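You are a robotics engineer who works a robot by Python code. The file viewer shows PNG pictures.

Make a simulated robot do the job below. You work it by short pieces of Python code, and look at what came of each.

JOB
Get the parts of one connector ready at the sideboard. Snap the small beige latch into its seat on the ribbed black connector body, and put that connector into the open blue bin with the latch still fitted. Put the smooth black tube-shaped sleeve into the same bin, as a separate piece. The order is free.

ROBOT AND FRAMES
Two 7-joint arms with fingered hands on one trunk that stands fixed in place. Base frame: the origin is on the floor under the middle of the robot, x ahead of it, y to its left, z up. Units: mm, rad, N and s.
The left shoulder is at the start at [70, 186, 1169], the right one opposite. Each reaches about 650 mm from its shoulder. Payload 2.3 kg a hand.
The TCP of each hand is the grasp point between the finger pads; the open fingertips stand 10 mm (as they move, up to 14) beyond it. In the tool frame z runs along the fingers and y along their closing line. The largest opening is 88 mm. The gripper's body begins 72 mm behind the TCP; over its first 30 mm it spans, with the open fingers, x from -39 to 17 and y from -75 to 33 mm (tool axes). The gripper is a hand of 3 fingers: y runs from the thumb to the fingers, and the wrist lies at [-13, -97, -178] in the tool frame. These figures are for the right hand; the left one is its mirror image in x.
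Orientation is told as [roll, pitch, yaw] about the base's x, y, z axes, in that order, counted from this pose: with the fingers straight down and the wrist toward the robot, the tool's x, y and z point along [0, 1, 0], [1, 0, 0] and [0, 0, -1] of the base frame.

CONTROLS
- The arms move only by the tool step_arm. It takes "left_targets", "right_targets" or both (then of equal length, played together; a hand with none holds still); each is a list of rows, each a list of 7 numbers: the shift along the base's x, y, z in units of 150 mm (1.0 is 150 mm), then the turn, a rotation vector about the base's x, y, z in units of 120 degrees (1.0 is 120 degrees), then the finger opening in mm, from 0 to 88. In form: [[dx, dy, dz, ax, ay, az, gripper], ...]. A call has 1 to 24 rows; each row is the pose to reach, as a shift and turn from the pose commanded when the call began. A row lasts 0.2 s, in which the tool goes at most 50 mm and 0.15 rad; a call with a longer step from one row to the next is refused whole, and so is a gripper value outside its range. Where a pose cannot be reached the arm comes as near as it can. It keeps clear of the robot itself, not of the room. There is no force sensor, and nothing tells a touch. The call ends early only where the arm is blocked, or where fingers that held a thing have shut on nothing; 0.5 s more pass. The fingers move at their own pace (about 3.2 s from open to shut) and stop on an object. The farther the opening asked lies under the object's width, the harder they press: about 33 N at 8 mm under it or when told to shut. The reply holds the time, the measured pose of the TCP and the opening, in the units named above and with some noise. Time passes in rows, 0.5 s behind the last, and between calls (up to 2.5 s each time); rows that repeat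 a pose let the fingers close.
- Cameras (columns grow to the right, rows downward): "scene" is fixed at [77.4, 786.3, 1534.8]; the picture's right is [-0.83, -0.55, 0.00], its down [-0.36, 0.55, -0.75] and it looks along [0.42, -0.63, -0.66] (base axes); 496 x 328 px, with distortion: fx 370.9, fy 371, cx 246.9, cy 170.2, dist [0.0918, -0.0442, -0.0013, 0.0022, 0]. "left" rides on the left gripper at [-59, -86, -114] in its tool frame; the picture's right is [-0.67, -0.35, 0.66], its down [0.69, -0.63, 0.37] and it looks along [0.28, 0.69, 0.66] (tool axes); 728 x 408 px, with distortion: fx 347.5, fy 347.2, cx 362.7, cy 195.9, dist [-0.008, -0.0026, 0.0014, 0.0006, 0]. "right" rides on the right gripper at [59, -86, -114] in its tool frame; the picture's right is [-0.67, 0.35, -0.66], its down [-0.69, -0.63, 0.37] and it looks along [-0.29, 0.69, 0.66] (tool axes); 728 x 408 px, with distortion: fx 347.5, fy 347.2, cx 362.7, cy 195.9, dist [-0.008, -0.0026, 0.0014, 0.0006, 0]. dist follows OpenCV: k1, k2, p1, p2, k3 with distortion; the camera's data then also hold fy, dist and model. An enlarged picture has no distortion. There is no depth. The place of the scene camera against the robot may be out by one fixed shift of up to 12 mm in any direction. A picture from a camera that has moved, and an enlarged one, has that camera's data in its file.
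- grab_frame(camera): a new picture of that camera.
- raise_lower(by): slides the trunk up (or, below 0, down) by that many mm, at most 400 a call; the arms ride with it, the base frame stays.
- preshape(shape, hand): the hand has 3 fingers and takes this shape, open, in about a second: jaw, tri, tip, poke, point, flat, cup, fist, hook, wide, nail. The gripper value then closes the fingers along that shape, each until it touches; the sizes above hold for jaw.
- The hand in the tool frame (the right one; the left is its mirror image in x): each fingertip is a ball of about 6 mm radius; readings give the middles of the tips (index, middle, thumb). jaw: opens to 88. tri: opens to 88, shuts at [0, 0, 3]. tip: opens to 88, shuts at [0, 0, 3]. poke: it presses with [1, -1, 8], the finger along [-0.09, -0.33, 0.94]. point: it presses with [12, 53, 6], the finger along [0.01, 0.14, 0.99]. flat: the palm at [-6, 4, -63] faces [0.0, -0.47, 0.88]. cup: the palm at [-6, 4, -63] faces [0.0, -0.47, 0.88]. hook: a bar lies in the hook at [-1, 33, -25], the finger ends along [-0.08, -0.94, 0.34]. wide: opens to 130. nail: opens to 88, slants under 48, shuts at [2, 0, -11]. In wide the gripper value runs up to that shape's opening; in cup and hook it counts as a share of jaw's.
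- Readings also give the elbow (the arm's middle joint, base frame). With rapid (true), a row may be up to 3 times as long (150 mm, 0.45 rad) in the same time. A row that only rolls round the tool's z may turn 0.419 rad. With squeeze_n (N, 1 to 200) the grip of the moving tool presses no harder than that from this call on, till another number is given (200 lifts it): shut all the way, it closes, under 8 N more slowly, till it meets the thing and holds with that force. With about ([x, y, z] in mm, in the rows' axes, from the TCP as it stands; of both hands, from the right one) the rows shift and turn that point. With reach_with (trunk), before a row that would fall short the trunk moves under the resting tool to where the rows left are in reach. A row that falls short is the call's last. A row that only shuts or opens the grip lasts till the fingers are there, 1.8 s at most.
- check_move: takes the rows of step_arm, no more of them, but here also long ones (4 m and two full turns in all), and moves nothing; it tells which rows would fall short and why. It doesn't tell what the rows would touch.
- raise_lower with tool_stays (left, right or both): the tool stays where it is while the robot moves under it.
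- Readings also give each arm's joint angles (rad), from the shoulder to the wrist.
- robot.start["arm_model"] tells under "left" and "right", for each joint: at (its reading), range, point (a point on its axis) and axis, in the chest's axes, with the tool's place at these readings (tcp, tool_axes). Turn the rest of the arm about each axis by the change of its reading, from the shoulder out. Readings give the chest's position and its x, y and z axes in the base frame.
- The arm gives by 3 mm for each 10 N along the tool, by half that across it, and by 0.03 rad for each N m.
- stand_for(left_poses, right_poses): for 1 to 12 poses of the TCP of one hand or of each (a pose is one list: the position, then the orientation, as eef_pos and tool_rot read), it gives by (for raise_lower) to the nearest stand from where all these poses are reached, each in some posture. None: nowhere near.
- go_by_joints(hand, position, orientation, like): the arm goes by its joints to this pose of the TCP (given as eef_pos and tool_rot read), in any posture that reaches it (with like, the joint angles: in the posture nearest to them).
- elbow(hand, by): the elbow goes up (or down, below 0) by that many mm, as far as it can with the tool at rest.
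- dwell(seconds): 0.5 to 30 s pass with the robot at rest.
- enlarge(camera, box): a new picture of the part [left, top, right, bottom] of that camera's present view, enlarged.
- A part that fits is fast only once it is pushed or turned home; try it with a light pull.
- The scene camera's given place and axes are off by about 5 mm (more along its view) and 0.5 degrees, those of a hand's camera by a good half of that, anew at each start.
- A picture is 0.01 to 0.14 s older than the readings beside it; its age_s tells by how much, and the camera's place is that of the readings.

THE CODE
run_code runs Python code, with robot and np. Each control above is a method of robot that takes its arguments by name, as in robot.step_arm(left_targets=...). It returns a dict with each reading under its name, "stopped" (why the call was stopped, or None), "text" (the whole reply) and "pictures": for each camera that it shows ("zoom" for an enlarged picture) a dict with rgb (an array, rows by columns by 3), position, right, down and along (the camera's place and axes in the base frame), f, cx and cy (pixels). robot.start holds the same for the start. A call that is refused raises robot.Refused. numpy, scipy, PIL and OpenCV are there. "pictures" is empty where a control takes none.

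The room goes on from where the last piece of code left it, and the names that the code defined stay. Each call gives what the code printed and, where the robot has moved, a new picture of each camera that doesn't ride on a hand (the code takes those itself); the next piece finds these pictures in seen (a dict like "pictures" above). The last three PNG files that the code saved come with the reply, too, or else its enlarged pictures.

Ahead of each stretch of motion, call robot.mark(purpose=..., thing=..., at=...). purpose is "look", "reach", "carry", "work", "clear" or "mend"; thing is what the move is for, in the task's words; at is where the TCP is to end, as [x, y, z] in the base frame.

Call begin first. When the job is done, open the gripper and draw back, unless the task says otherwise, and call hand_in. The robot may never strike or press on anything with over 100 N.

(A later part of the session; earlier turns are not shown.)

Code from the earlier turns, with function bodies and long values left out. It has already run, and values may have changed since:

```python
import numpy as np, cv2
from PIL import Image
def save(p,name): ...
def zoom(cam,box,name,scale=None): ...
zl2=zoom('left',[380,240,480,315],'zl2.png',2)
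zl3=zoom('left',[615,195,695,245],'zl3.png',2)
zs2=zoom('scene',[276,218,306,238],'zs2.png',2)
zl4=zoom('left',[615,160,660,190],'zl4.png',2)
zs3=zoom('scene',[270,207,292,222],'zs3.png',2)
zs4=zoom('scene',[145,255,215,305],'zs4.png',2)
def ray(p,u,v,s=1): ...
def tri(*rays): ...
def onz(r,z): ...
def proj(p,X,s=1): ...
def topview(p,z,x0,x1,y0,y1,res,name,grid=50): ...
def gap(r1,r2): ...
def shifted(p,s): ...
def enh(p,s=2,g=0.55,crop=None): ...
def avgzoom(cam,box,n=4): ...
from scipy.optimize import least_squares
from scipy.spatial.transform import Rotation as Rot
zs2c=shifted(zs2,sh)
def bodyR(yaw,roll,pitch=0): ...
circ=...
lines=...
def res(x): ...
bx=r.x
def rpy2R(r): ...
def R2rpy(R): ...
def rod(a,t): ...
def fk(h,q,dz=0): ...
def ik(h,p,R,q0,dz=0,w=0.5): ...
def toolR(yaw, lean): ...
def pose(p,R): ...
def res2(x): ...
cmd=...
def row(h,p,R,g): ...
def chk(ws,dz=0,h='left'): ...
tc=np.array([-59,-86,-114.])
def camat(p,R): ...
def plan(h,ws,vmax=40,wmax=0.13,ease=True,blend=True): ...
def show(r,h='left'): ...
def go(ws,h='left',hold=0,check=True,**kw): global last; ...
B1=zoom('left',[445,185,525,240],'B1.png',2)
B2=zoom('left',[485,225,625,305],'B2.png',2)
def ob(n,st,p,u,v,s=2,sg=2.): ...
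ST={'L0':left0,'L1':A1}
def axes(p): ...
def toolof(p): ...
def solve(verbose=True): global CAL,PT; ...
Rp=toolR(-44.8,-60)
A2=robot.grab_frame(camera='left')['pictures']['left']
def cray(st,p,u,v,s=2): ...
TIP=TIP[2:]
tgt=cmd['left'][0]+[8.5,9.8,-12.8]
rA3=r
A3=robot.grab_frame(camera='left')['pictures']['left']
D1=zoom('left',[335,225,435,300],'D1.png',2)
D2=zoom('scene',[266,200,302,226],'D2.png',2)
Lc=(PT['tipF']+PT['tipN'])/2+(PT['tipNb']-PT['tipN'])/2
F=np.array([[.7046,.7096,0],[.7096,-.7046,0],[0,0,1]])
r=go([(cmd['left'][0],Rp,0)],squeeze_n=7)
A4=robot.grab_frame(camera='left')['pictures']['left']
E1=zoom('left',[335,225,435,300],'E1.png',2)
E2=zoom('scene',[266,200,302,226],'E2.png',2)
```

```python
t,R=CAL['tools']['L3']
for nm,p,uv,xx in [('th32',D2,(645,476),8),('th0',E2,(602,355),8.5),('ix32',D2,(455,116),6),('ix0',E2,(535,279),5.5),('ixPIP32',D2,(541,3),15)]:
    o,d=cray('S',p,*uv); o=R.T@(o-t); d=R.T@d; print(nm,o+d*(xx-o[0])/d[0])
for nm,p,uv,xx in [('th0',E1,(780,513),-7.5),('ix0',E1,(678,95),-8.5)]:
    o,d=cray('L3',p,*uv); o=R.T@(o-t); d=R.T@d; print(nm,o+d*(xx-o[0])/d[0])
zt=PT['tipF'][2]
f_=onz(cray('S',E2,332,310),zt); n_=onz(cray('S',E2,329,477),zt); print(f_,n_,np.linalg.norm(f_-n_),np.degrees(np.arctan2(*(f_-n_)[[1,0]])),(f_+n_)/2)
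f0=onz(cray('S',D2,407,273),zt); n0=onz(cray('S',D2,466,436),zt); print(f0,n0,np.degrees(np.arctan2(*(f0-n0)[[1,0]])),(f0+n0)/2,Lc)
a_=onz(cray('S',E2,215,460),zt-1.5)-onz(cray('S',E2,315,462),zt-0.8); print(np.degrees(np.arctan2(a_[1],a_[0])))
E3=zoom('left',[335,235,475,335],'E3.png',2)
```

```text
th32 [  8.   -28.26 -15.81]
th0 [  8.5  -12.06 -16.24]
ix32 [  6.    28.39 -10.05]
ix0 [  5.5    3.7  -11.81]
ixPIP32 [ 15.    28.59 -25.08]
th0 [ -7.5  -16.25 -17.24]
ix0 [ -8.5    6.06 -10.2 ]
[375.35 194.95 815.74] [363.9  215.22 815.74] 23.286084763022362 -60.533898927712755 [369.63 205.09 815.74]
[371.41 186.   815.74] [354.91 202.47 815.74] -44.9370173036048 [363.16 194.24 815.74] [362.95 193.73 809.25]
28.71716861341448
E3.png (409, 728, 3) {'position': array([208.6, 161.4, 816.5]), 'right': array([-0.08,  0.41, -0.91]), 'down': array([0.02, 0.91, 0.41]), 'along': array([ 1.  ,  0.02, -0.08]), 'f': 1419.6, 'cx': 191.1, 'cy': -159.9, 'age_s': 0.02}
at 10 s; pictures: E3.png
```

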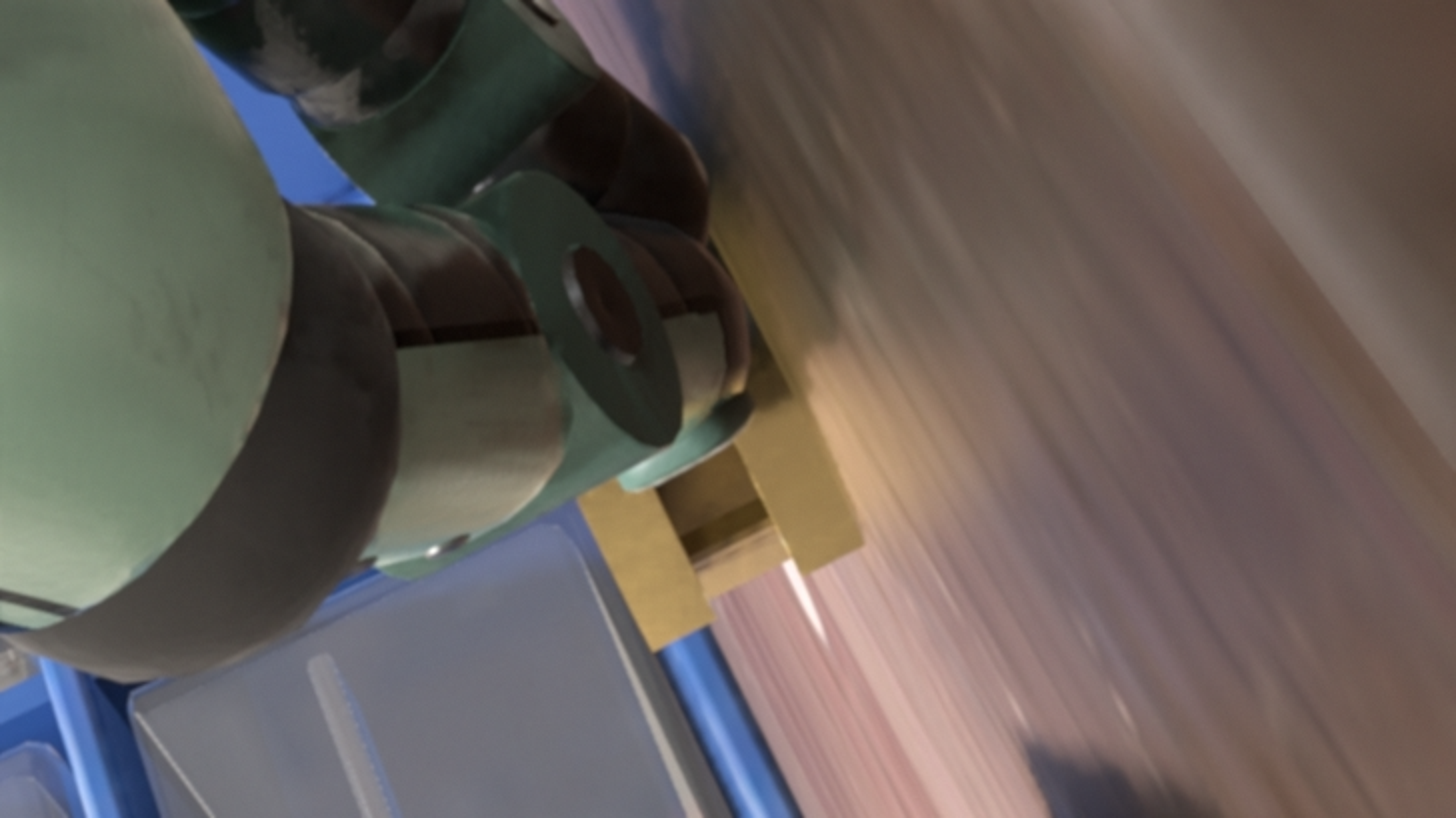

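```python
def cpic(st,p):
    M,c=CAL['T'][st]; q=dict(p); q['position']=c
    for k in ['right','down','along']: q[k]=M@p[k]
    return q
solve(False)
m={id(zl3):cpic('L0',zl3),id(zs2c):cpic('S',zs2)}; B2c=cpic('L1',B2)
circ0=circ; lines0=lines
circ={k:[(m[id(p)],s,u) for p,s,u in v] for k,v in circ0.items()}; lines={k:[(m[id(p)],s,u) for p,s,u in v] for k,v in lines0.items()}
circ['C1'].append((B2c,2,[(345,300),(339,367),(352,470),(377,550),(415,630),(462,678)]))
circ['C3'].append((B2c,2,[(720,177),(699,228),(694,282),(697,357),(715,460),(757,570),(800,640)]))
lines['fi'].append((B2c,2,[(456,259),(699,228)]));lines['fo'].append((B2c,2,[(530,205),(660,188)]));lines['ni'].append((B2c,2,[(502,606),(768,593)]));lines['no'].append((B2c,2,[(505,651),(795,637)]));lines['fb'].append((B2c,2,[(553,295),(694,280)]));lines['pl'].append((B2c,2,[(583,366),(697,355)]))
r=least_squares(res,bx); bx=r.x; print(bx,np.degrees(bx[3:5]),np.std(r.fun))
RB=bodyR(bx[3],bx[4]); CB=bx[:3].copy()
for uv in [(98,450),(168,440)]:
    print(RB.T@(onz(ray(B2c,*uv,2),CB[2]+4)-CB))
for uv in [(190,425),(272,440),(300,340),(257,535)]:
    o,d=ray(m[id(zs2c)],*uv,3); x,e=tri((o,d),(CB,RB[:,0])); print(RB.T@(x-CB),2*e[0])
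def body_sdf(X):
    Y=(X-CB)@RB; rr=np.hypot(Y[:,1],Y[:,2]); ds=[]
    for s0,s1,R_ in [(-28,10.7,12.7),(10,28,5.4)]:
        a=np.maximum(s0-Y[:,0],Y[:,0]-s1); b=rr-R_
        ds.append(np.hypot(np.maximum(a,0),np.maximum(b,0))+np.minimum(np.maximum(a,b),0))
    return np.min(ds,0)
def thumb_pts(yt):
    tip=np.array([0,yt,1.6]); ip=np.array([0,yt-7.5,-16.7]); mc=np.array([0,yt*0.5-21,-44.])
    S=[np.r_[tip+(ip-tip)*t,6.8] for t in np.linspace(0,1,6)]+[np.r_[ip+(mc-ip)*t,7.5] for t in np.linspace(0,1,8)]+[np.r_[mc,9.5]]
    S+=[np.r_[ip+[x,7*np.cos(a),7*np.sin(a)],0] for x in (-8,-4,0,4,8) for a in np.linspace(0,6.28,16)]
    return np.array(S)
Lc2=np.array([369.4,204.8,809.2]); aL=np.array([np.cos(np.radians(29.3)),np.sin(np.radians(29.3)),0]); wL=np.array([aL[1],-aL[0],0])
for yaw in [-60.6,-56]:
  for lean in [-45,-52,-58]:
    out=[]
    for g in [20,23,26]:
        R=toolR(yaw,lean); t=Lc2+8*aL+[0,0,0.3]-R[:,2]*2.3
        S=thumb_pts(-g/2-6.3); out.append(round((body_sdf(t+S[:,:3]@R.T)-S[:,3]).min(),1))
    print(yaw,lean,out)
print('cab',tri(cray('L0',zl2,1207,119),cray('S',zs4,912,86)))
```

```text
handeye [ 2.34  1.02 -5.35] [-4.72 -2.23  1.82] sd [0.58 0.59 0.72] scene [-3.9   1.82  4.07] [ 1.86 -0.42  1.55] cost 40.647201081322144
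L0 [ 0.13 -0.1  -0.09] [-0.1  -0.07  0.37]
L1 [-0.46 -0.15  0.16] [-0.44  0.1  -0.54]
L2 [-0.06  0.58  0.3 ] [ 0.19 -0.04 -0.24]
L3 [ 0.37 -0.33 -0.39] [-0.18  0.09  0.17]
[] tips [0.85 0.38 1.13 1.32]
[320.13 225.21 815.42   0.3   -0.     7.45   3.25  12.76   9.26  11.56
   5.08   5.22  -6.46  -5.97 -10.89] [17.21 -0.  ] 0.11363923433901076
[29.18 -1.15  4.  ]
[24.84 -1.32  4.  ]
[29.16  0.08 -0.07] 0.2
[24.64  0.01 -0.01] 0.02
[24.25 -2.11  1.81] 5.56
[24.38  1.99 -1.66] 5.2
-60.6 -45 [np.float64(0.9), np.float64(-0.5), np.float64(-2.0)]
-60.6 -52 [np.float64(0.7), np.float64(-0.7), np.float64(-2.0)]
-60.6 -58 [np.float64(-1.4), np.float64(-2.1), np.float64(-2.7)]
-56 -45 [np.float64(2.6), np.float64(1.3), np.float64(0.1)]
-56 -52 [np.float64(2.0), np.float64(0.9), np.float64(-0.4)]
-56 -58 [np.float64(-0.2), np.float64(-1.1), np.float64(-1.9)]
cab (array([430.87, 402.77, 802.83]), [0.07, 0.07])
at 10 s; pictures: none, as the robot has not moved
```

```python
Rp2=toolR(-53,-53)
mid=Lc2+7.5*aL+1.8*wL+[0,0,0.5]
t=mid-Rp2[:,2]*2.2
S=thumb_pts(-19.3); W=t+S[:,:3]@Rp2.T; print('barb',(body_sdf(W)-S[:,3]).min())
edge=np.array([Lc2-11.6*wL+[0,0,z] for z in np.linspace(-6.5,6.5,14)]+[Lc2-8.2*wL+a*aL+[0,0,z] for z in (-3,0,3) for a in range(2,12)])
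print('latch',(np.linalg.norm(W[:,None]-edge[None],axis=2).min(1)-S[:,3]).min())
off=np.array([-0.65,-1.55,3.2]); tgt=t-off
robot.mark(purpose='mend',thing='small beige latch',at=[float(v) for v in t])
c=cmd['left'][0]
cmd['left'][2]=26
r=go([(c+[-1.5,-1.5,14],toolR(-47,-58),26),(tgt+[0,0,15],Rp2,26)],vmax=9,wmax=0.06); rA5=r
A5=robot.grab_frame(camera='left')['pictures']['left']; print(toolof(A5)[0])
G1=zoom('left',[335,215,475,315],'G1.png',2)
G2=zoom('scene',[260,200,302,230],'G2.png',2)
```

```text
barb 1.7854466480636333
latch 0.10230846918935477
6 rows; cmd [376.07 207.39 822.82] [0.925, 0.0, -0.925]
stopped: None | pos [374.9, 206.4, 823.9] rot [0.924, 0.0, -0.924] gap 27.8 
 tips [[0.1, 18.9, 2.8], [7.2, -2.9, -40.4], [-0.4, -19.4, 2.5]] 
 q [1.501, -0.141, -0.168, 2.073, -0.038, 1.646, -0.99] elbow [292.9, 159.6, 1127.5] chest [6.7, 1.1, 1169.0]
[374.52 205.96 824.97]
G1.png (409, 728, 3) {'position': array([221.7, 198.6, 846.5]), 'right': array([-0.11,  0.35, -0.93]), 'down': array([0.18, 0.93, 0.32]), 'along': array([ 0.98, -0.13, -0.17]), 'f': 1419.6, 'cx': 191.1, 'cy': -78.1, 'age_s': 0.023}
G2.png (324, 496, 3) {'position': array([  77.4,  786.3, 1534.8]), 'right': array([-0.83, -0.55,  0.  ]), 'down': array([-0.36,  0.55, -0.75]), 'along': array([ 0.42, -0.63, -0.66]), 'f': 4017.9, 'cx': -120.0, 'cy': -321.7, 'age_s': 0.017}
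at 11 s; pictures: scene, G1.png, G2.png
```

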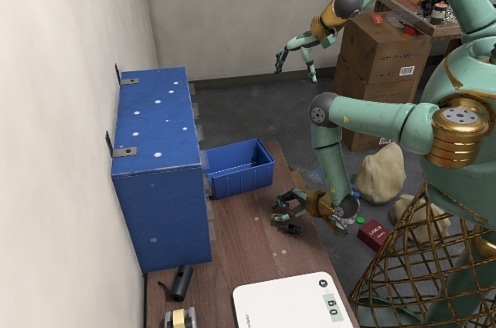

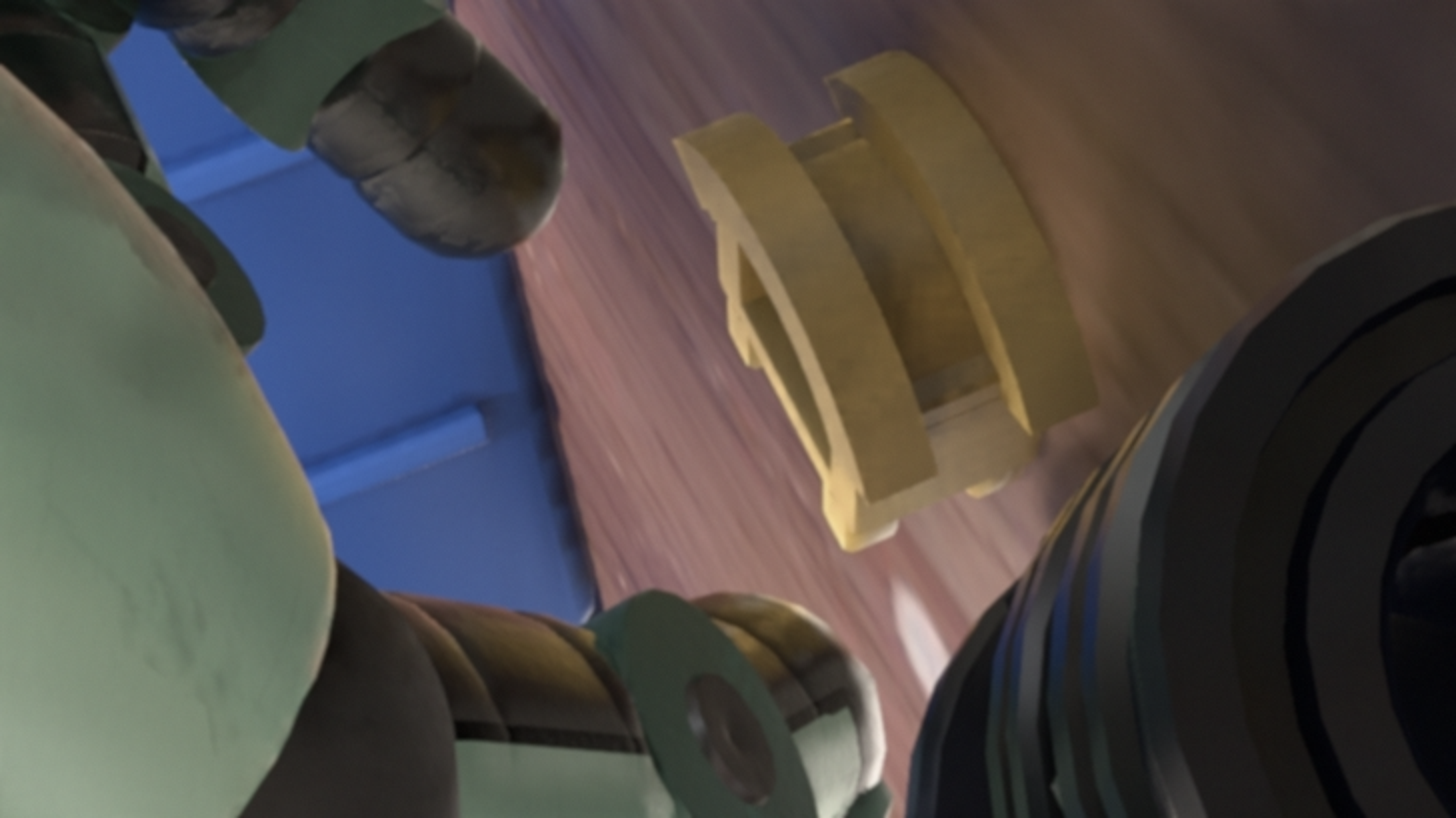

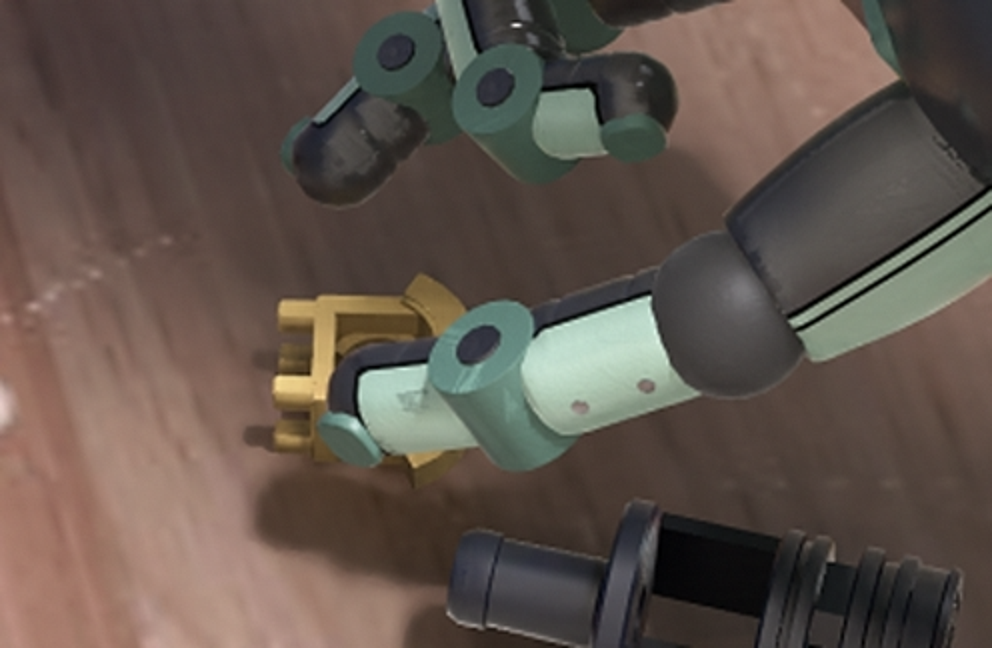

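```python
ST['L5']=A5
ob('2F','L5',G1,674,141);ob('2F','S',G2,419,273);ob('2Nb','L5',G1,1099,401);ob('2Nb','S',G2,416,489);ob('2N','L5',G1,869,503);ob('2N','S',E2,329,477)
ob('2N','L3',E3,652,653);ob('2Nb','L3',E3,864,543)
solve(False)
Lc2=(PT['2F']+PT['2Nb'])/2; wL=PT['2F']-PT['2N']; print(Lc2,wL,np.degrees(np.arctan2(wL[1],wL[0]))); wL[2]=0; wL/=np.linalg.norm(wL); aL=np.array([-wL[1],wL[0],0]); F=np.array([aL,wL,[0,0,1]])
for L,tp in [([('L5',G1,470,164,2),('S',G2,338,160,2)],rA5['left_fingertips'][0]),([('L5',G1,752,722,2),('S',G2,380,397,2)],rA5['left_fingertips'][2])]:
    x,e=tri(*[cray(*l) for l in L]); t,R=CAL['tools']['L5']; print(F@(x-Lc2),e,F@(t+R@np.array(tp)-Lc2))
# thumb joint
def f(x):
    out=[]
    for (o,d),s in [(cray('L5',G1,731,738),-1),(cray('S',G2,478,344),1)]:
        out.append(np.cross(x[:3]+s*8*R@np.array([np.cos(x[3]),np.sin(x[3]),0])-o,d))
    return np.concatenate(out)
rr=least_squares(f,np.r_[t,0]); print(rr.x,R.T@(rr.x[:3]-t),rr.cost)
ax=R@np.array([np.cos(rr.x[3]),np.sin(rr.x[3]),0]); e1=R[:,2]; e2=np.cross(ax,e1)
H=np.array([rr.x[:3]+x*ax+7*np.cos(a)*e1+7*np.sin(a)*e2 for x in (-8,-4,0,4,8) for a in np.linspace(0,6.28,24)])
print([body_sdf(H-[0,0,d]).min() for d in (5,10,14)])
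```

```text
handeye [ 2.44  1.2  -5.3 ] [-3.99 -2.61  1.71] sd [0.57 0.58 0.71] scene [-4.11  2.15  3.31] [ 1.29 -0.7   1.59] cost 48.2061147276452
L0 [ 0.16 -0.06 -0.1 ] [ 0.14 -0.21  0.41]
L1 [-0.58 -0.12  0.11] [-0.42  0.19 -0.58]
L2 [-0.12  0.62  0.06] [ 0.15 -0.04 -0.27]
L3 [ 0.27 -0.29 -0.64] [-0.37  0.17  0.26]
L5 [ 0.25 -0.14  0.55] [0.13 0.12 0.05]
[] tips [0.76 0.33 1.08 1.32]
[369.14 205.03 808.98] [ 11.35 -20.37  -0.08] -60.85993660924195
[10.83 20.81 15.45] [0.1, 0.1] [10.15 20.47 14.97]
[  4.97 -18.01  16.12] [0.26, 0.26] [  4.39 -17.4   14.67]
[347.87 221.56 836.37   0.14] [  1.45 -28.74 -16.17] 5.11047858761605e-19
[np.float64(4.100144857165974), np.float64(0.9862247662173367), np.float64(-0.08713225140118386)]
at 11 s; pictures: none, as the robot has not moved
```

```python
c=cmd['left'][0]
r=go([(c+[0,0,-14.6]+1.5*wL+0.2*aL,Rp2,26)],vmax=6)
H0=zoom('scene',[260,200,302,230],'H0.png',2)
r=go([(cmd['left'][0],Rp2,0)],squeeze_n=5); rA6=r
A6=robot.grab_frame(camera='left')['pictures']['left']; print(toolof(A6)[0])
H1=zoom('left',[315,215,445,305],'H1.png',2)
H2=zoom('scene',[260,200,302,230],'H2.png',2)
```

```text
4 rows; cmd [376.97 206.18 808.22] [0.925, 0.0, -0.925]
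stopped: None | pos [377.3, 205.7, 809.2] rot [0.925, 0.001, -0.924] gap 27.8 
 tips [[0.1, 18.9, 2.8], [7.2, -2.9, -40.4], [-0.4, -19.4, 2.5]] 
 q [1.443, -0.136, -0.164, 1.995, -0.028, 1.625, -0.997] elbow [289.6, 159.0, 1116.8] chest [6.7, 1.0, 1169.0]
H0.png (324, 496, 3) {'position': array([  77.4,  786.3, 1534.8]), 'right': array([-0.83, -0.55,  0.  ]), 'down': array([-0.36,  0.55, -0.75]), 'along': array([ 0.42, -0.63, -0.66]), 'f': 4017.9, 'cx': -120.0, 'cy': -321.7, 'age_s': 0.019}
1 rows; cmd [376.97 206.18 808.22] [0.925, 0.0, -0.925]
stopped: None | pos [377.2, 205.8, 809.3] rot [0.924, 0.001, -0.924] gap 13.9 
 tips [[0.1, 11.6, 2.7], [6.7, -3.4, -43.7], [-0.3, -13.8, 2.0]] 
 q [1.445, -0.136, -0.166, 1.997, -0.028, 1.625, -0.997] elbow [289.6, 159.0, 1116.8] chest [6.7, 1.1, 1169.0]
[376.24 204.74 809.58]
H1.png (409, 728, 3) {'position': array([223.4, 197.2, 830.9]), 'right': array([-0.11,  0.35, -0.93]), 'down': array([0.18, 0.93, 0.33]), 'along': array([ 0.98, -0.13, -0.17]), 'f': 1577.5, 'cx': 285.5, 'cy': -86.8, 'age_s': 0.029}
H2.png (324, 496, 3) {'position': array([  77.4,  786.3, 1534.8]), 'right': array([-0.83, -0.55,  0.  ]), 'down': array([-0.36,  0.55, -0.75]), 'along': array([ 0.42, -0.63, -0.66]), 'f': 4017.9, 'cx': -120.0, 'cy': -321.7, 'age_s': 0.023}
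at 14 s; pictures: scene, H0.png, H1.png, H2.png
```

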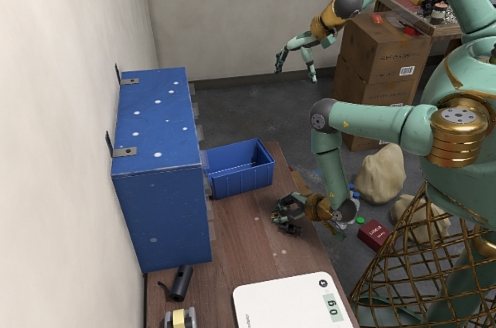

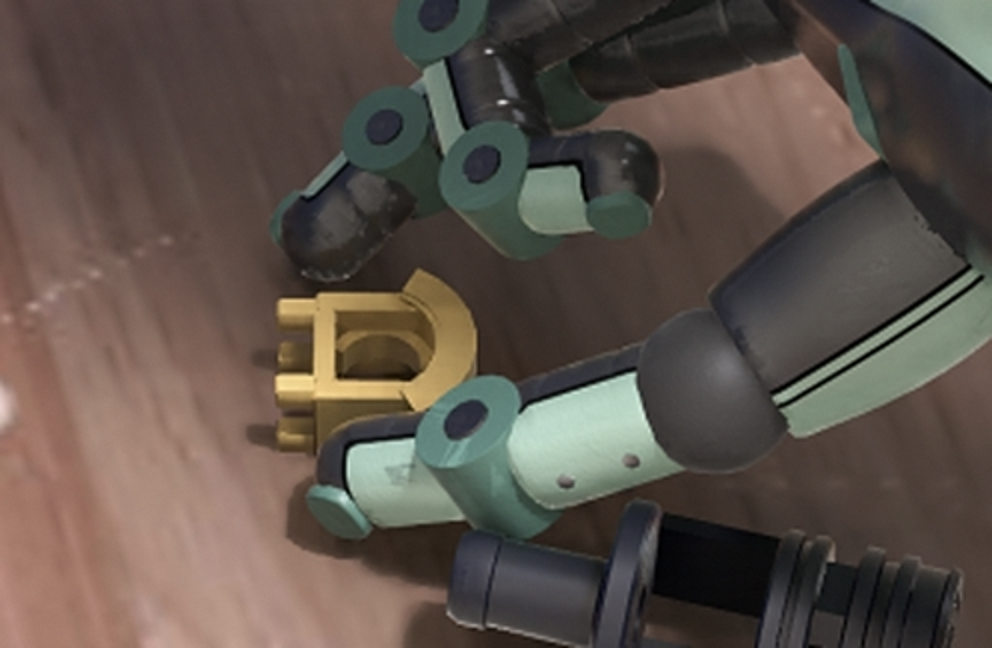

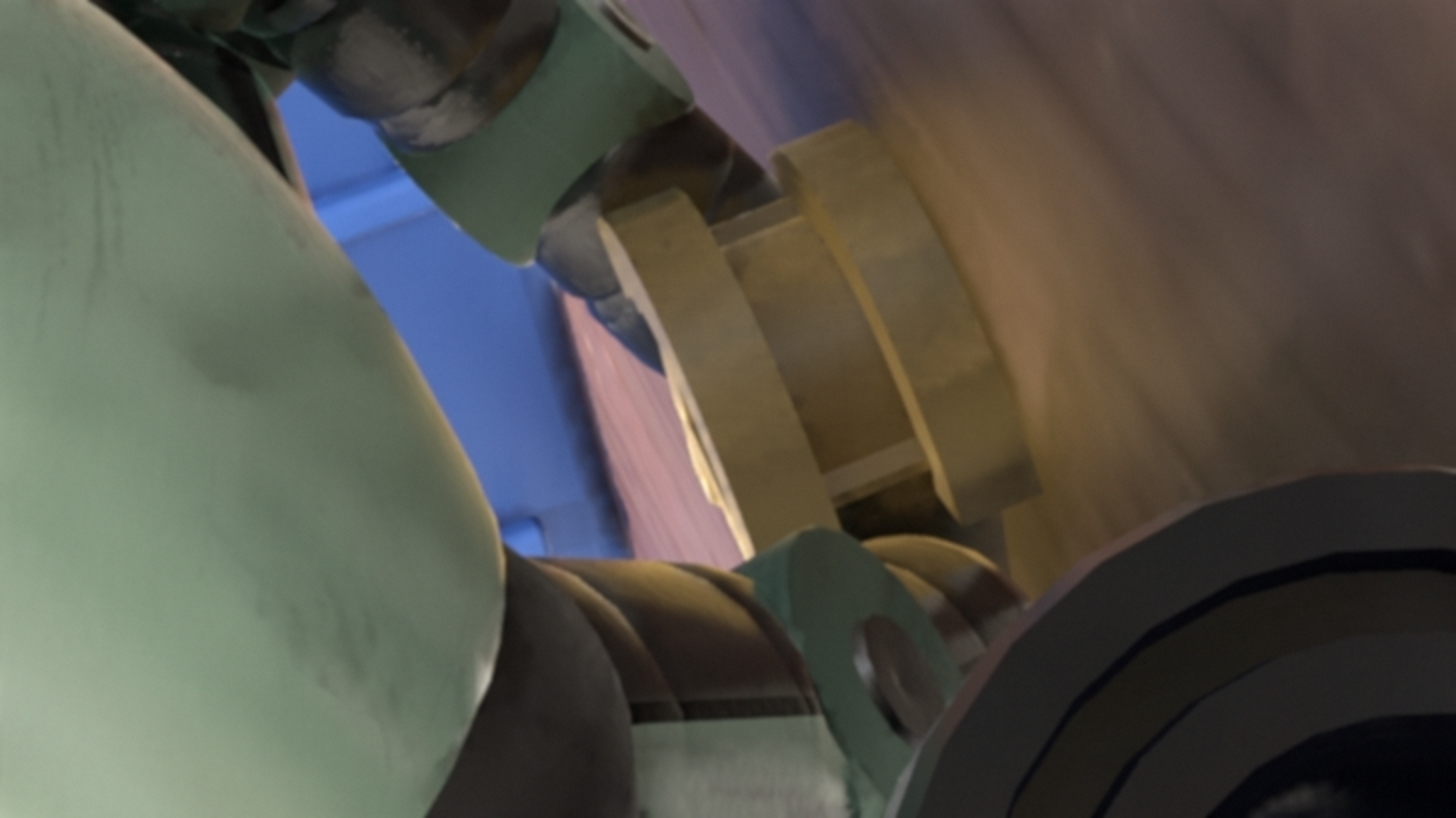

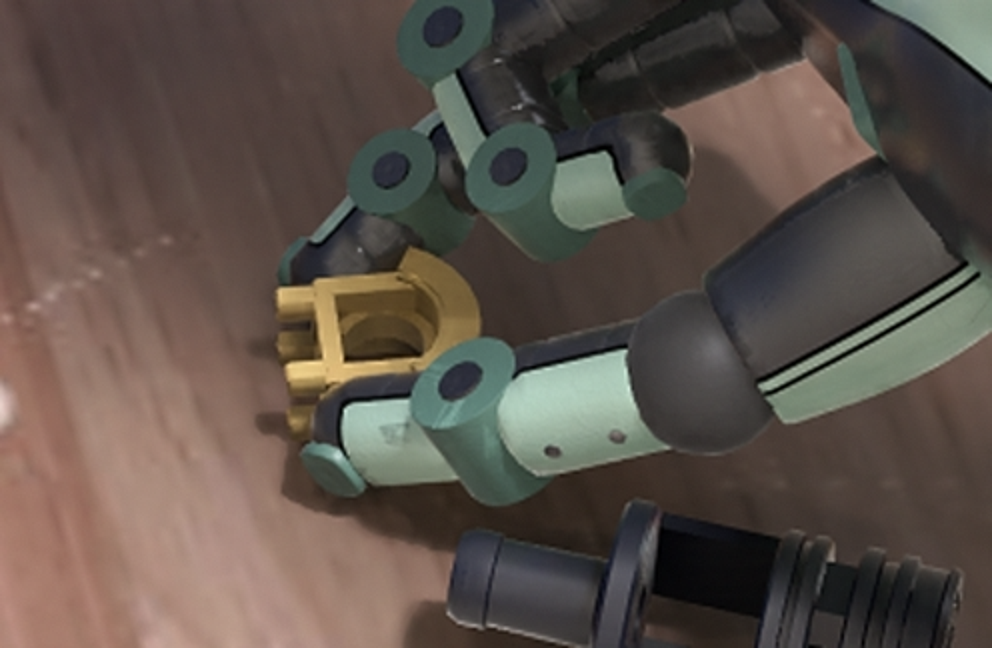

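```python
O=(PT['tipF']+PT['tipNb'])/2; Y=PT['tipN']-PT['tipF']; Y/=np.linalg.norm(Y); Z=PT['tipN']-PT['tipNb']; Z-=Y*(Z@Y); Z/=np.linalg.norm(Z); RL0=np.c_[np.cross(Y,Z),Y,Z]; print(RL0)
for n in ['tipF','tipN','tipN3','tipNb','inF','inN']: print(n,RL0.T@(PT[n]-O))
for n,a,b,c in [('frameN',(462,633),(397,423),(660,641)),('frameF',(465,277),(352,274),(481,354)),('pegN',(330,566),(338,400),(548,638)),('pegF',(330,311),(302,293),(421,433)),('frameNb',(513,730),(400,505),(795,685))]:
    x,e=tri(cray('L0',zl4,*a),cray('S',zs3,*b),cray('L1',B1,*c)); print(n,RL0.T@(x-O),e)
```

```text
[[ 0.7  -0.71  0.04]
 [ 0.71  0.7   0.05]
 [-0.07 -0.    1.  ]]
tipF [  0.   -11.66   6.49]
tipN [ 0.   11.66  6.49]
tipN3 [-0.02 11.69 -2.62]
tipNb [ 0.   11.66 -6.49]
inF [10.07 -5.66  5.49]
inN [9.95 5.53 5.5 ]
frameN [12.23  8.19  4.99] [0.09, 0.13, 0.08]
frameF [11.84 -8.51  5.45] [0.12, 0.06, 0.07]
pegN [16.56  4.75  5.41] [0.17, 0.06, 0.12]
pegF [16.51 -7.53  5.44] [0.25, 0.1, 0.16]
frameNb [12.2   8.56 -5.11] [0.03, 0.11, 0.09]
at 14 s; pictures: none, as the robot has not moved
```

```python
LM={'tipF':(0,-11.66,6.49),'tipN':(0,11.66,6.49),'tipNb':(0,11.66,-6.49),'tipFb':(0,-11.66,-6.49),'tipN3':(0,11.66,-2.6),'tipF3':(0,-11.66,-2.6),'tipN2':(0,11.66,2.6),'tipF2':(0,-11.66,2.6),
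'inF':(10,-5.6,5.5),'inN':(10,5.6,5.5),'frameF':(11.9,-8.45,5.45),'frameN':(11.9,8.45,5.45),'pegN':(16.55,4.75,5.4),'pegF':(16.55,-7.53,5.4)}
def fitlatch(obs,O0,R0_):
    def f(x):
        R=Rot.from_rotvec(x[3:]).as_matrix()@R0_
        return np.concatenate([w*np.cross(x[:3]+R@np.array(LM[n] if isinstance(n,str) else n)-o,d) for n,(o,d),w in obs])
    r=least_squares(f,np.r_[O0,0,0,0]); print('res',np.linalg.norm(r.fun.reshape(-1,3),axis=1))
    return r.x[:3],Rot.from_rotvec(r.x[3:]).as_matrix()@R0_
def hcam(p):
    t,R=toolof(p); x=CAL['x']; M=R@Rot.from_rotvec(x[3:6]).as_matrix()@R.T; q=dict(p); q['position']=t+R@(tc+x[:3])
    for k in ['right','down','along']: q[k]=M@p[k]
    return q
H1c=hcam(H1); H2c=cpic('S',H2)
obs=[(n,ray(H1c,*uv,2),2) for n,uv in {'tipF':(598,218),'tipF3':(773,152),'tipN3':(962,525),'tipNb':(1042,490)}.items()]+[(n,ray(H2c,*uv,2),1) for n,uv in {'tipF':(410,246),'inF':(335,293),'inN':(344,367),'frameF':(316,279),'pegF':(278,290),'pegN':(288,366)}.items()]
OL,RL=fitlatch(obs,Lc2,RL0); t,R=toolof(A6)
Oin=R.T@(OL-t); Rin=R.T@RL; print(OL,Rot.from_matrix(RL).as_euler('xyz',degrees=True),Oin)
RLt=np.c_[[0,0,-1],RB[:,1],RB[:,0]]; print(np.linalg.det(RLt))
Rt=RLt@Rin.T; print(np.degrees(R2rpy(Rt)))
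def tcp_for(hz,Rt): return CB+[0,0,hz]-Rt@Oin
nrm=np.array([0.702,0.712]); 
for hz in [36,18]:
    w=tcp_for(hz,Rt)+Rt@[12.7,-97,-178]; print(tcp_for(hz,Rt),w,(np.array([430.9,402.8])-w[:2])@nrm)
c=cmd['left'][0]
ws=[(c+[0,0,22],toolR(-55,-45),0),(np.array([350,215,850.]),toolR(-64,-5),0),(tcp_for(36,Rt),Rt,0)]
tr=plan('left',ws,vmax=12); print(len(tr)); print(robot.check_move(left_targets=[row('left',*t_) for t_ in tr])['text'])
zc=zoom('scene',[170,150,250,270],'zc.png',2)
```

```text
res [0.2  0.4  0.18 0.11 0.4  0.47 0.26 0.23 0.1  0.25]
[370.98 201.02 808.11] [ 1.13  2.5  36.53] [-5.05 -0.2  -4.26]
0.9999999999967678
[-34.5    0.5  -71.53]
[321.83 225.63 845.04] [397.03 351.74 985.38] 60.13042248183068
[321.83 225.63 827.04] [397.03 351.74 967.38] 60.13042248183068
15
every row is in reach
left fingertips at the last pose, as now bent (base frame): [[324.0, 212.0, 844.0], [350.0, 236.0, 878.0], [316.0, 237.0, 845.0]]
zc.png (324, 496, 3) {'position': array([  77.4,  786.3, 1534.8]), 'right': array([-0.83, -0.55,  0.  ]), 'down': array([-0.36,  0.55, -0.75]), 'along': array([ 0.42, -0.63, -0.66]), 'f': 1007.3, 'cx': 347.8, 'cy': 54.7, 'age_s': 0.023}
at 14 s; pictures: scene, zc.png
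```

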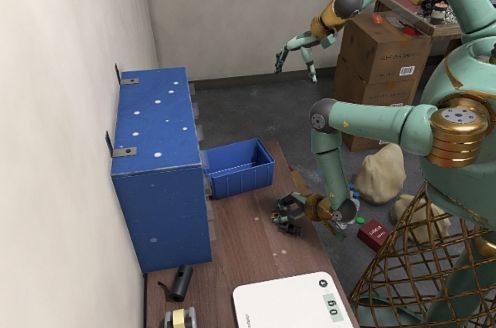

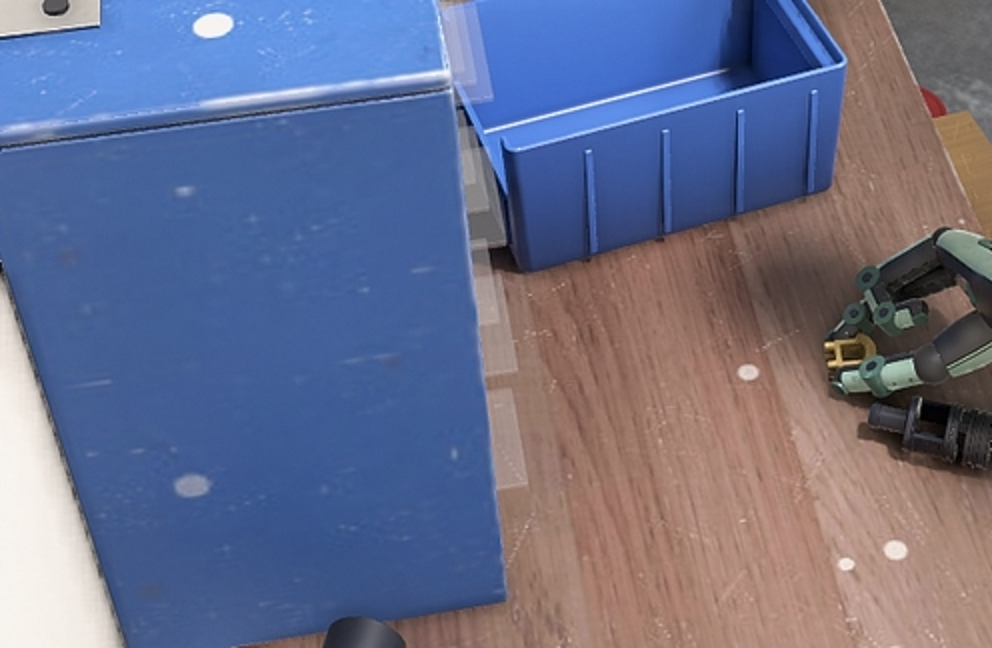

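```python
robot.mark(purpose='carry',thing='small beige latch',at=[322,226,828])
r=go(ws,vmax=12); rA7=r
A7=robot.grab_frame(camera='left')['pictures']['left']; print(toolof(A7)[0],np.degrees(R2rpy(toolof(A7)[1]))); save(A7,'A7.png')
I1=zoom('left',[305,215,445,315],'I1.png',2)
I2=zoom('scene',[268,205,310,238],'I2.png',2)
```

```text
15 rows; cmd [321.83 225.63 845.04] [-0.602, 0.009, -1.248]
stopped: None | pos [321.5, 224.3, 845.1] rot [-0.602, 0.011, -1.253] gap 12.9 
 tips [[0.1, 11.6, 2.7], [7.9, -3.2, -46.9], [-0.2, -13.4, 3.4]] 
 q [1.534, 0.175, -0.545, 1.065, -1.99, 1.525, 1.038] elbow [293.3, 235.3, 1141.9] chest [7.0, 2.0, 1168.6]
[320.86 223.   844.76] [-34.53   0.59 -71.59]
I1.png (409, 728, 3) {'position': array([309.3, 308.4, 973. ]), 'right': array([-0.99,  0.04, -0.16]), 'down': array([ 0.14,  0.72, -0.68]), 'along': array([ 0.08, -0.69, -0.71]), 'f': 1418.4, 'cx': 313.8, 'cy': -78.0, 'age_s': 0.023}
I2.png (324, 496, 3) {'position': array([  77.4,  786.3, 1534.8]), 'right': array([-0.83, -0.55,  0.  ]), 'down': array([-0.36,  0.55, -0.75]), 'along': array([ 0.42, -0.63, -0.66]), 'f': 3657.2, 'cx': -165.4, 'cy': -342.2, 'age_s': 0.016}
at 18 s; pictures: scene, A7.png, I1.png, I2.png
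```

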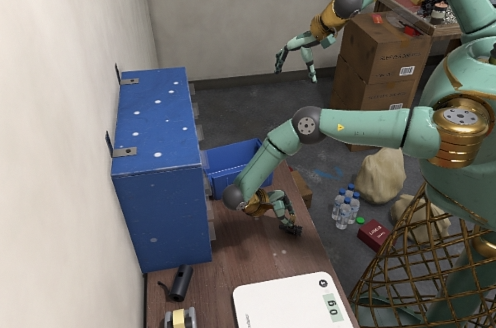

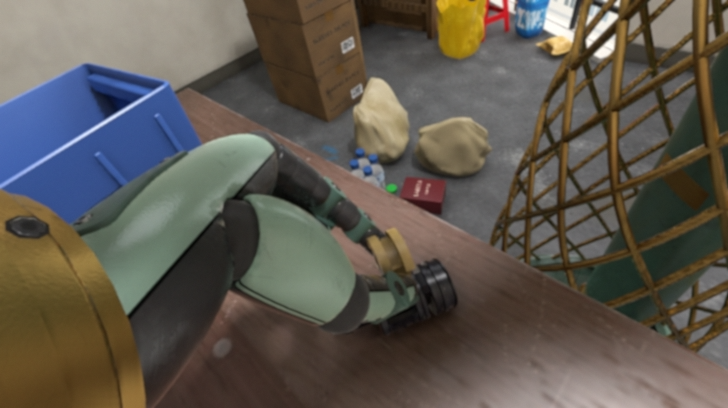

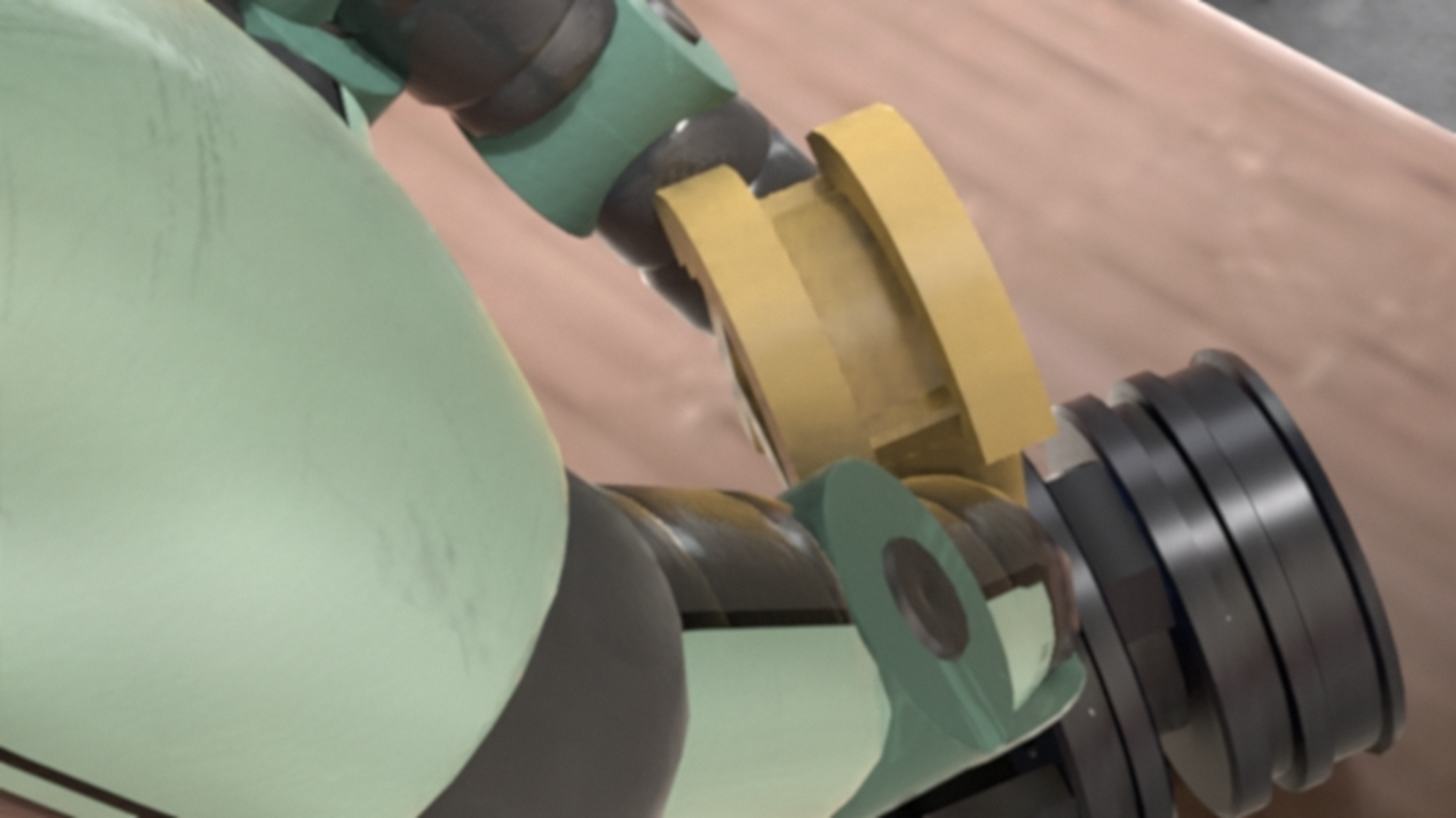

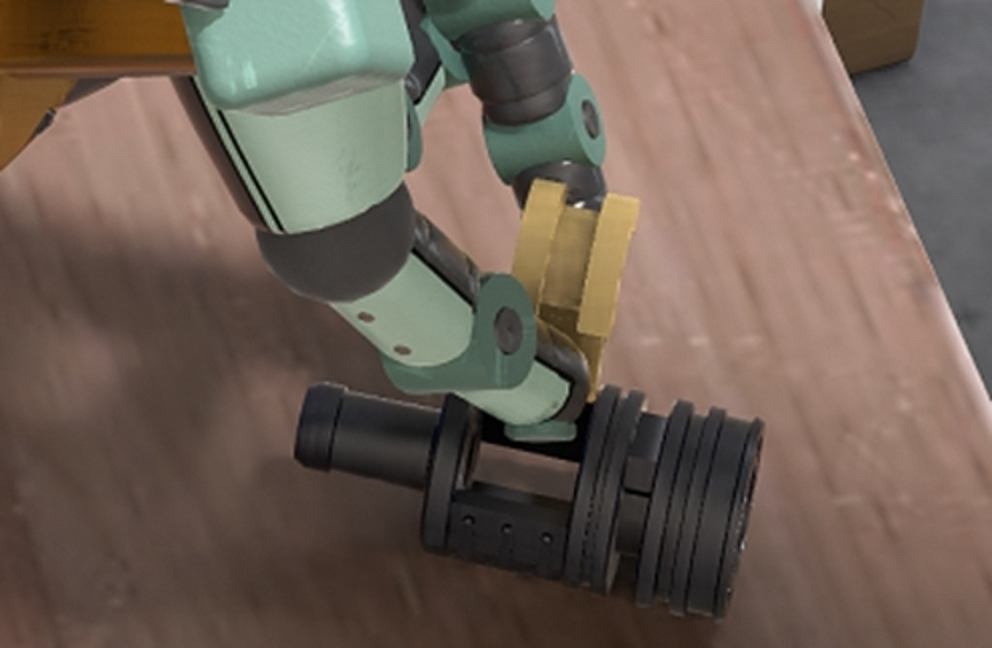

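```python
I3=zoom('left',[355,255,475,345],'I3.png',2); Image.fromarray(enh(I3)).save('I3.png')
I4=zoom('left',[175,322,270,375],'I4.png',1)
I5=zoom('left',[60,70,220,190],'I5.png',2)
```

```text
I3.png (409, 728, 3) {'position': array([309.3, 308.4, 973. ]), 'right': array([-0.99,  0.04, -0.16]), 'down': array([ 0.14,  0.72, -0.68]), 'along': array([ 0.08, -0.69, -0.71]), 'f': 1574.5, 'cx': 126.9, 'cy': -267.7, 'age_s': 0.023}
I4.png (409, 728, 3) {'position': array([309.3, 308.4, 973. ]), 'right': array([-0.99,  0.04, -0.16]), 'down': array([ 0.14,  0.72, -0.68]), 'along': array([ 0.08, -0.69, -0.71]), 'f': 2640.7, 'cx': 1433.3, 'cy': -958.7, 'age_s': 0.023}
I5.png (409, 728, 3) {'position': array([309.3, 308.4, 973. ]), 'right': array([-0.99,  0.04, -0.16]), 'down': array([ 0.14,  0.72, -0.68]), 'along': array([ 0.08, -0.69, -0.71]), 'f': 1164.7, 'cx': 1117.0, 'cy': 428.8, 'age_s': 0.023}
at 18 s; pictures: I3.png, I4.png, I5.png
```

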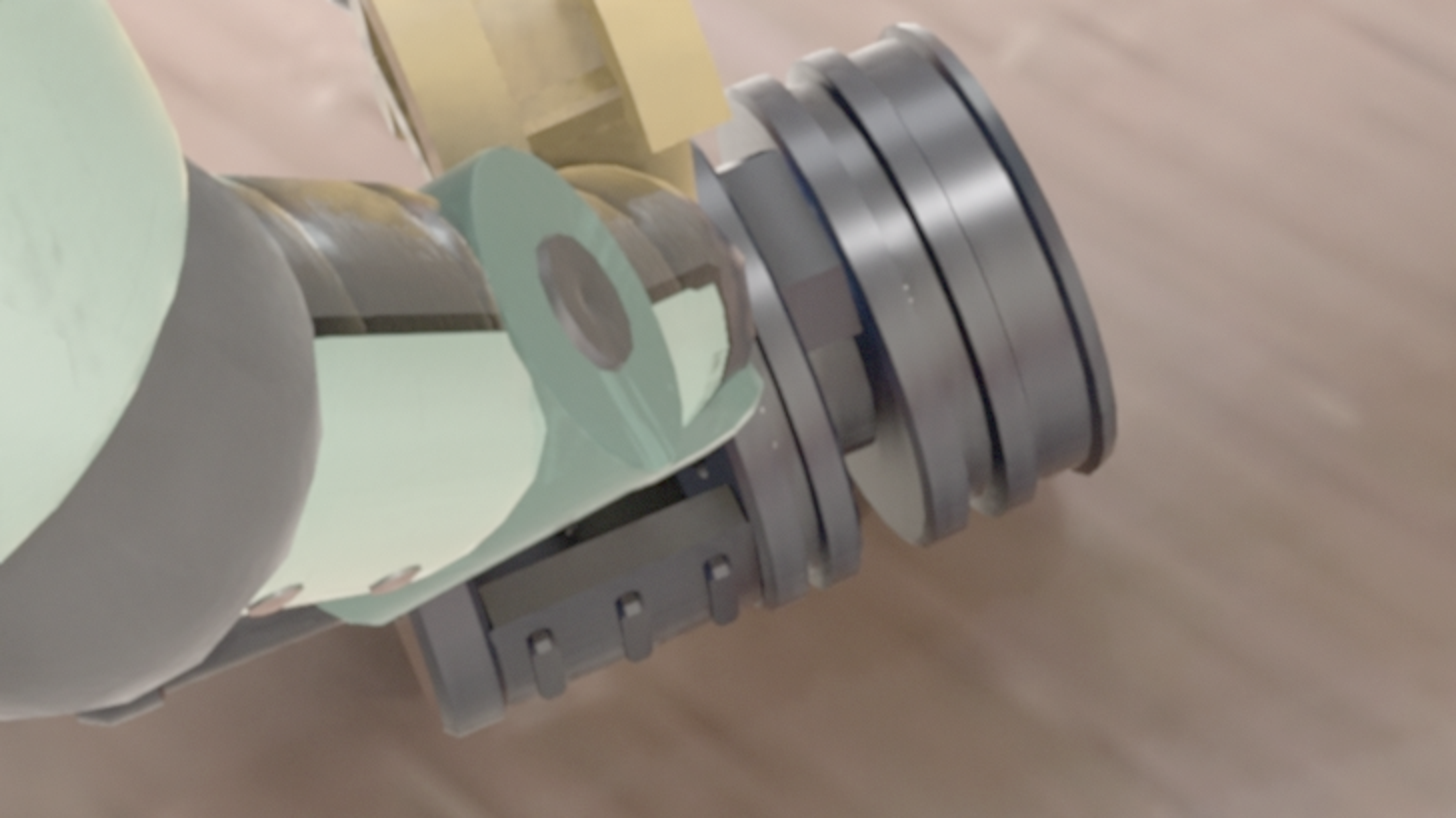

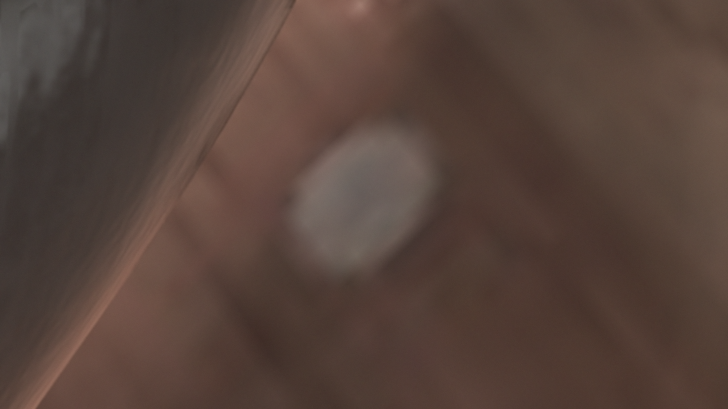

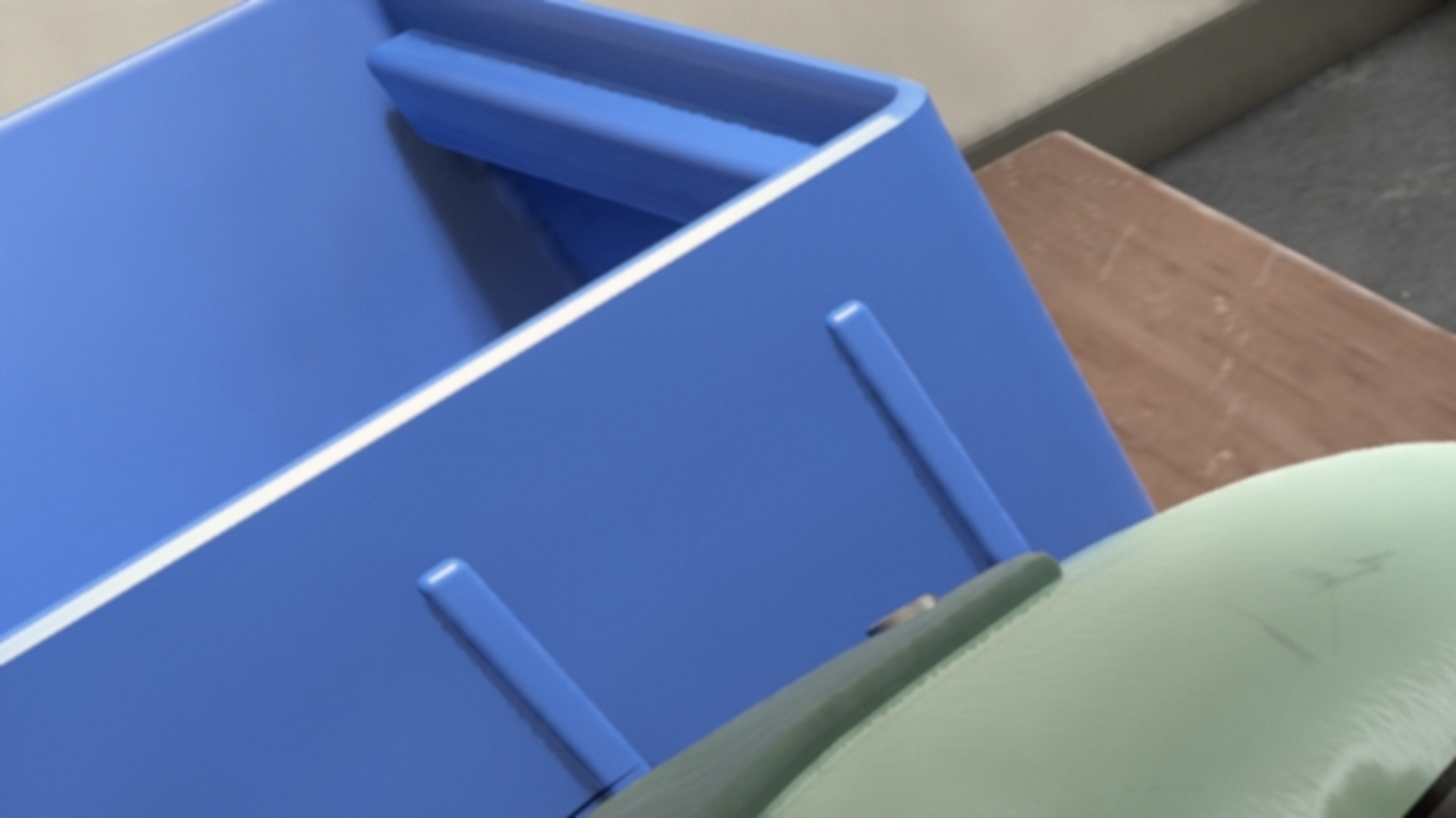

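```python
I6=zoom('left',[345,222,445,285],'I6.png',2)
I7=zoom('scene',[281,211,305,235],'I7.png',3)
```

```text
I6.png (409, 728, 3) {'position': array([309.3, 308.4, 973. ]), 'right': array([-0.99,  0.04, -0.16]), 'down': array([ 0.14,  0.72, -0.68]), 'along': array([ 0.08, -0.69, -0.71]), 'f': 2252.6, 'cx': 154.6, 'cy': -169.0, 'age_s': 0.023}
I7.png (324, 496, 3) {'position': array([  77.4,  786.3, 1534.8]), 'right': array([-0.83, -0.55,  0.  ]), 'down': array([-0.36,  0.55, -0.75]), 'along': array([ 0.42, -0.63, -0.66]), 'f': 5039.6, 'cx': -375.7, 'cy': -552.9, 'age_s': 0.016}
at 18 s; pictures: I6.png, I7.png
```

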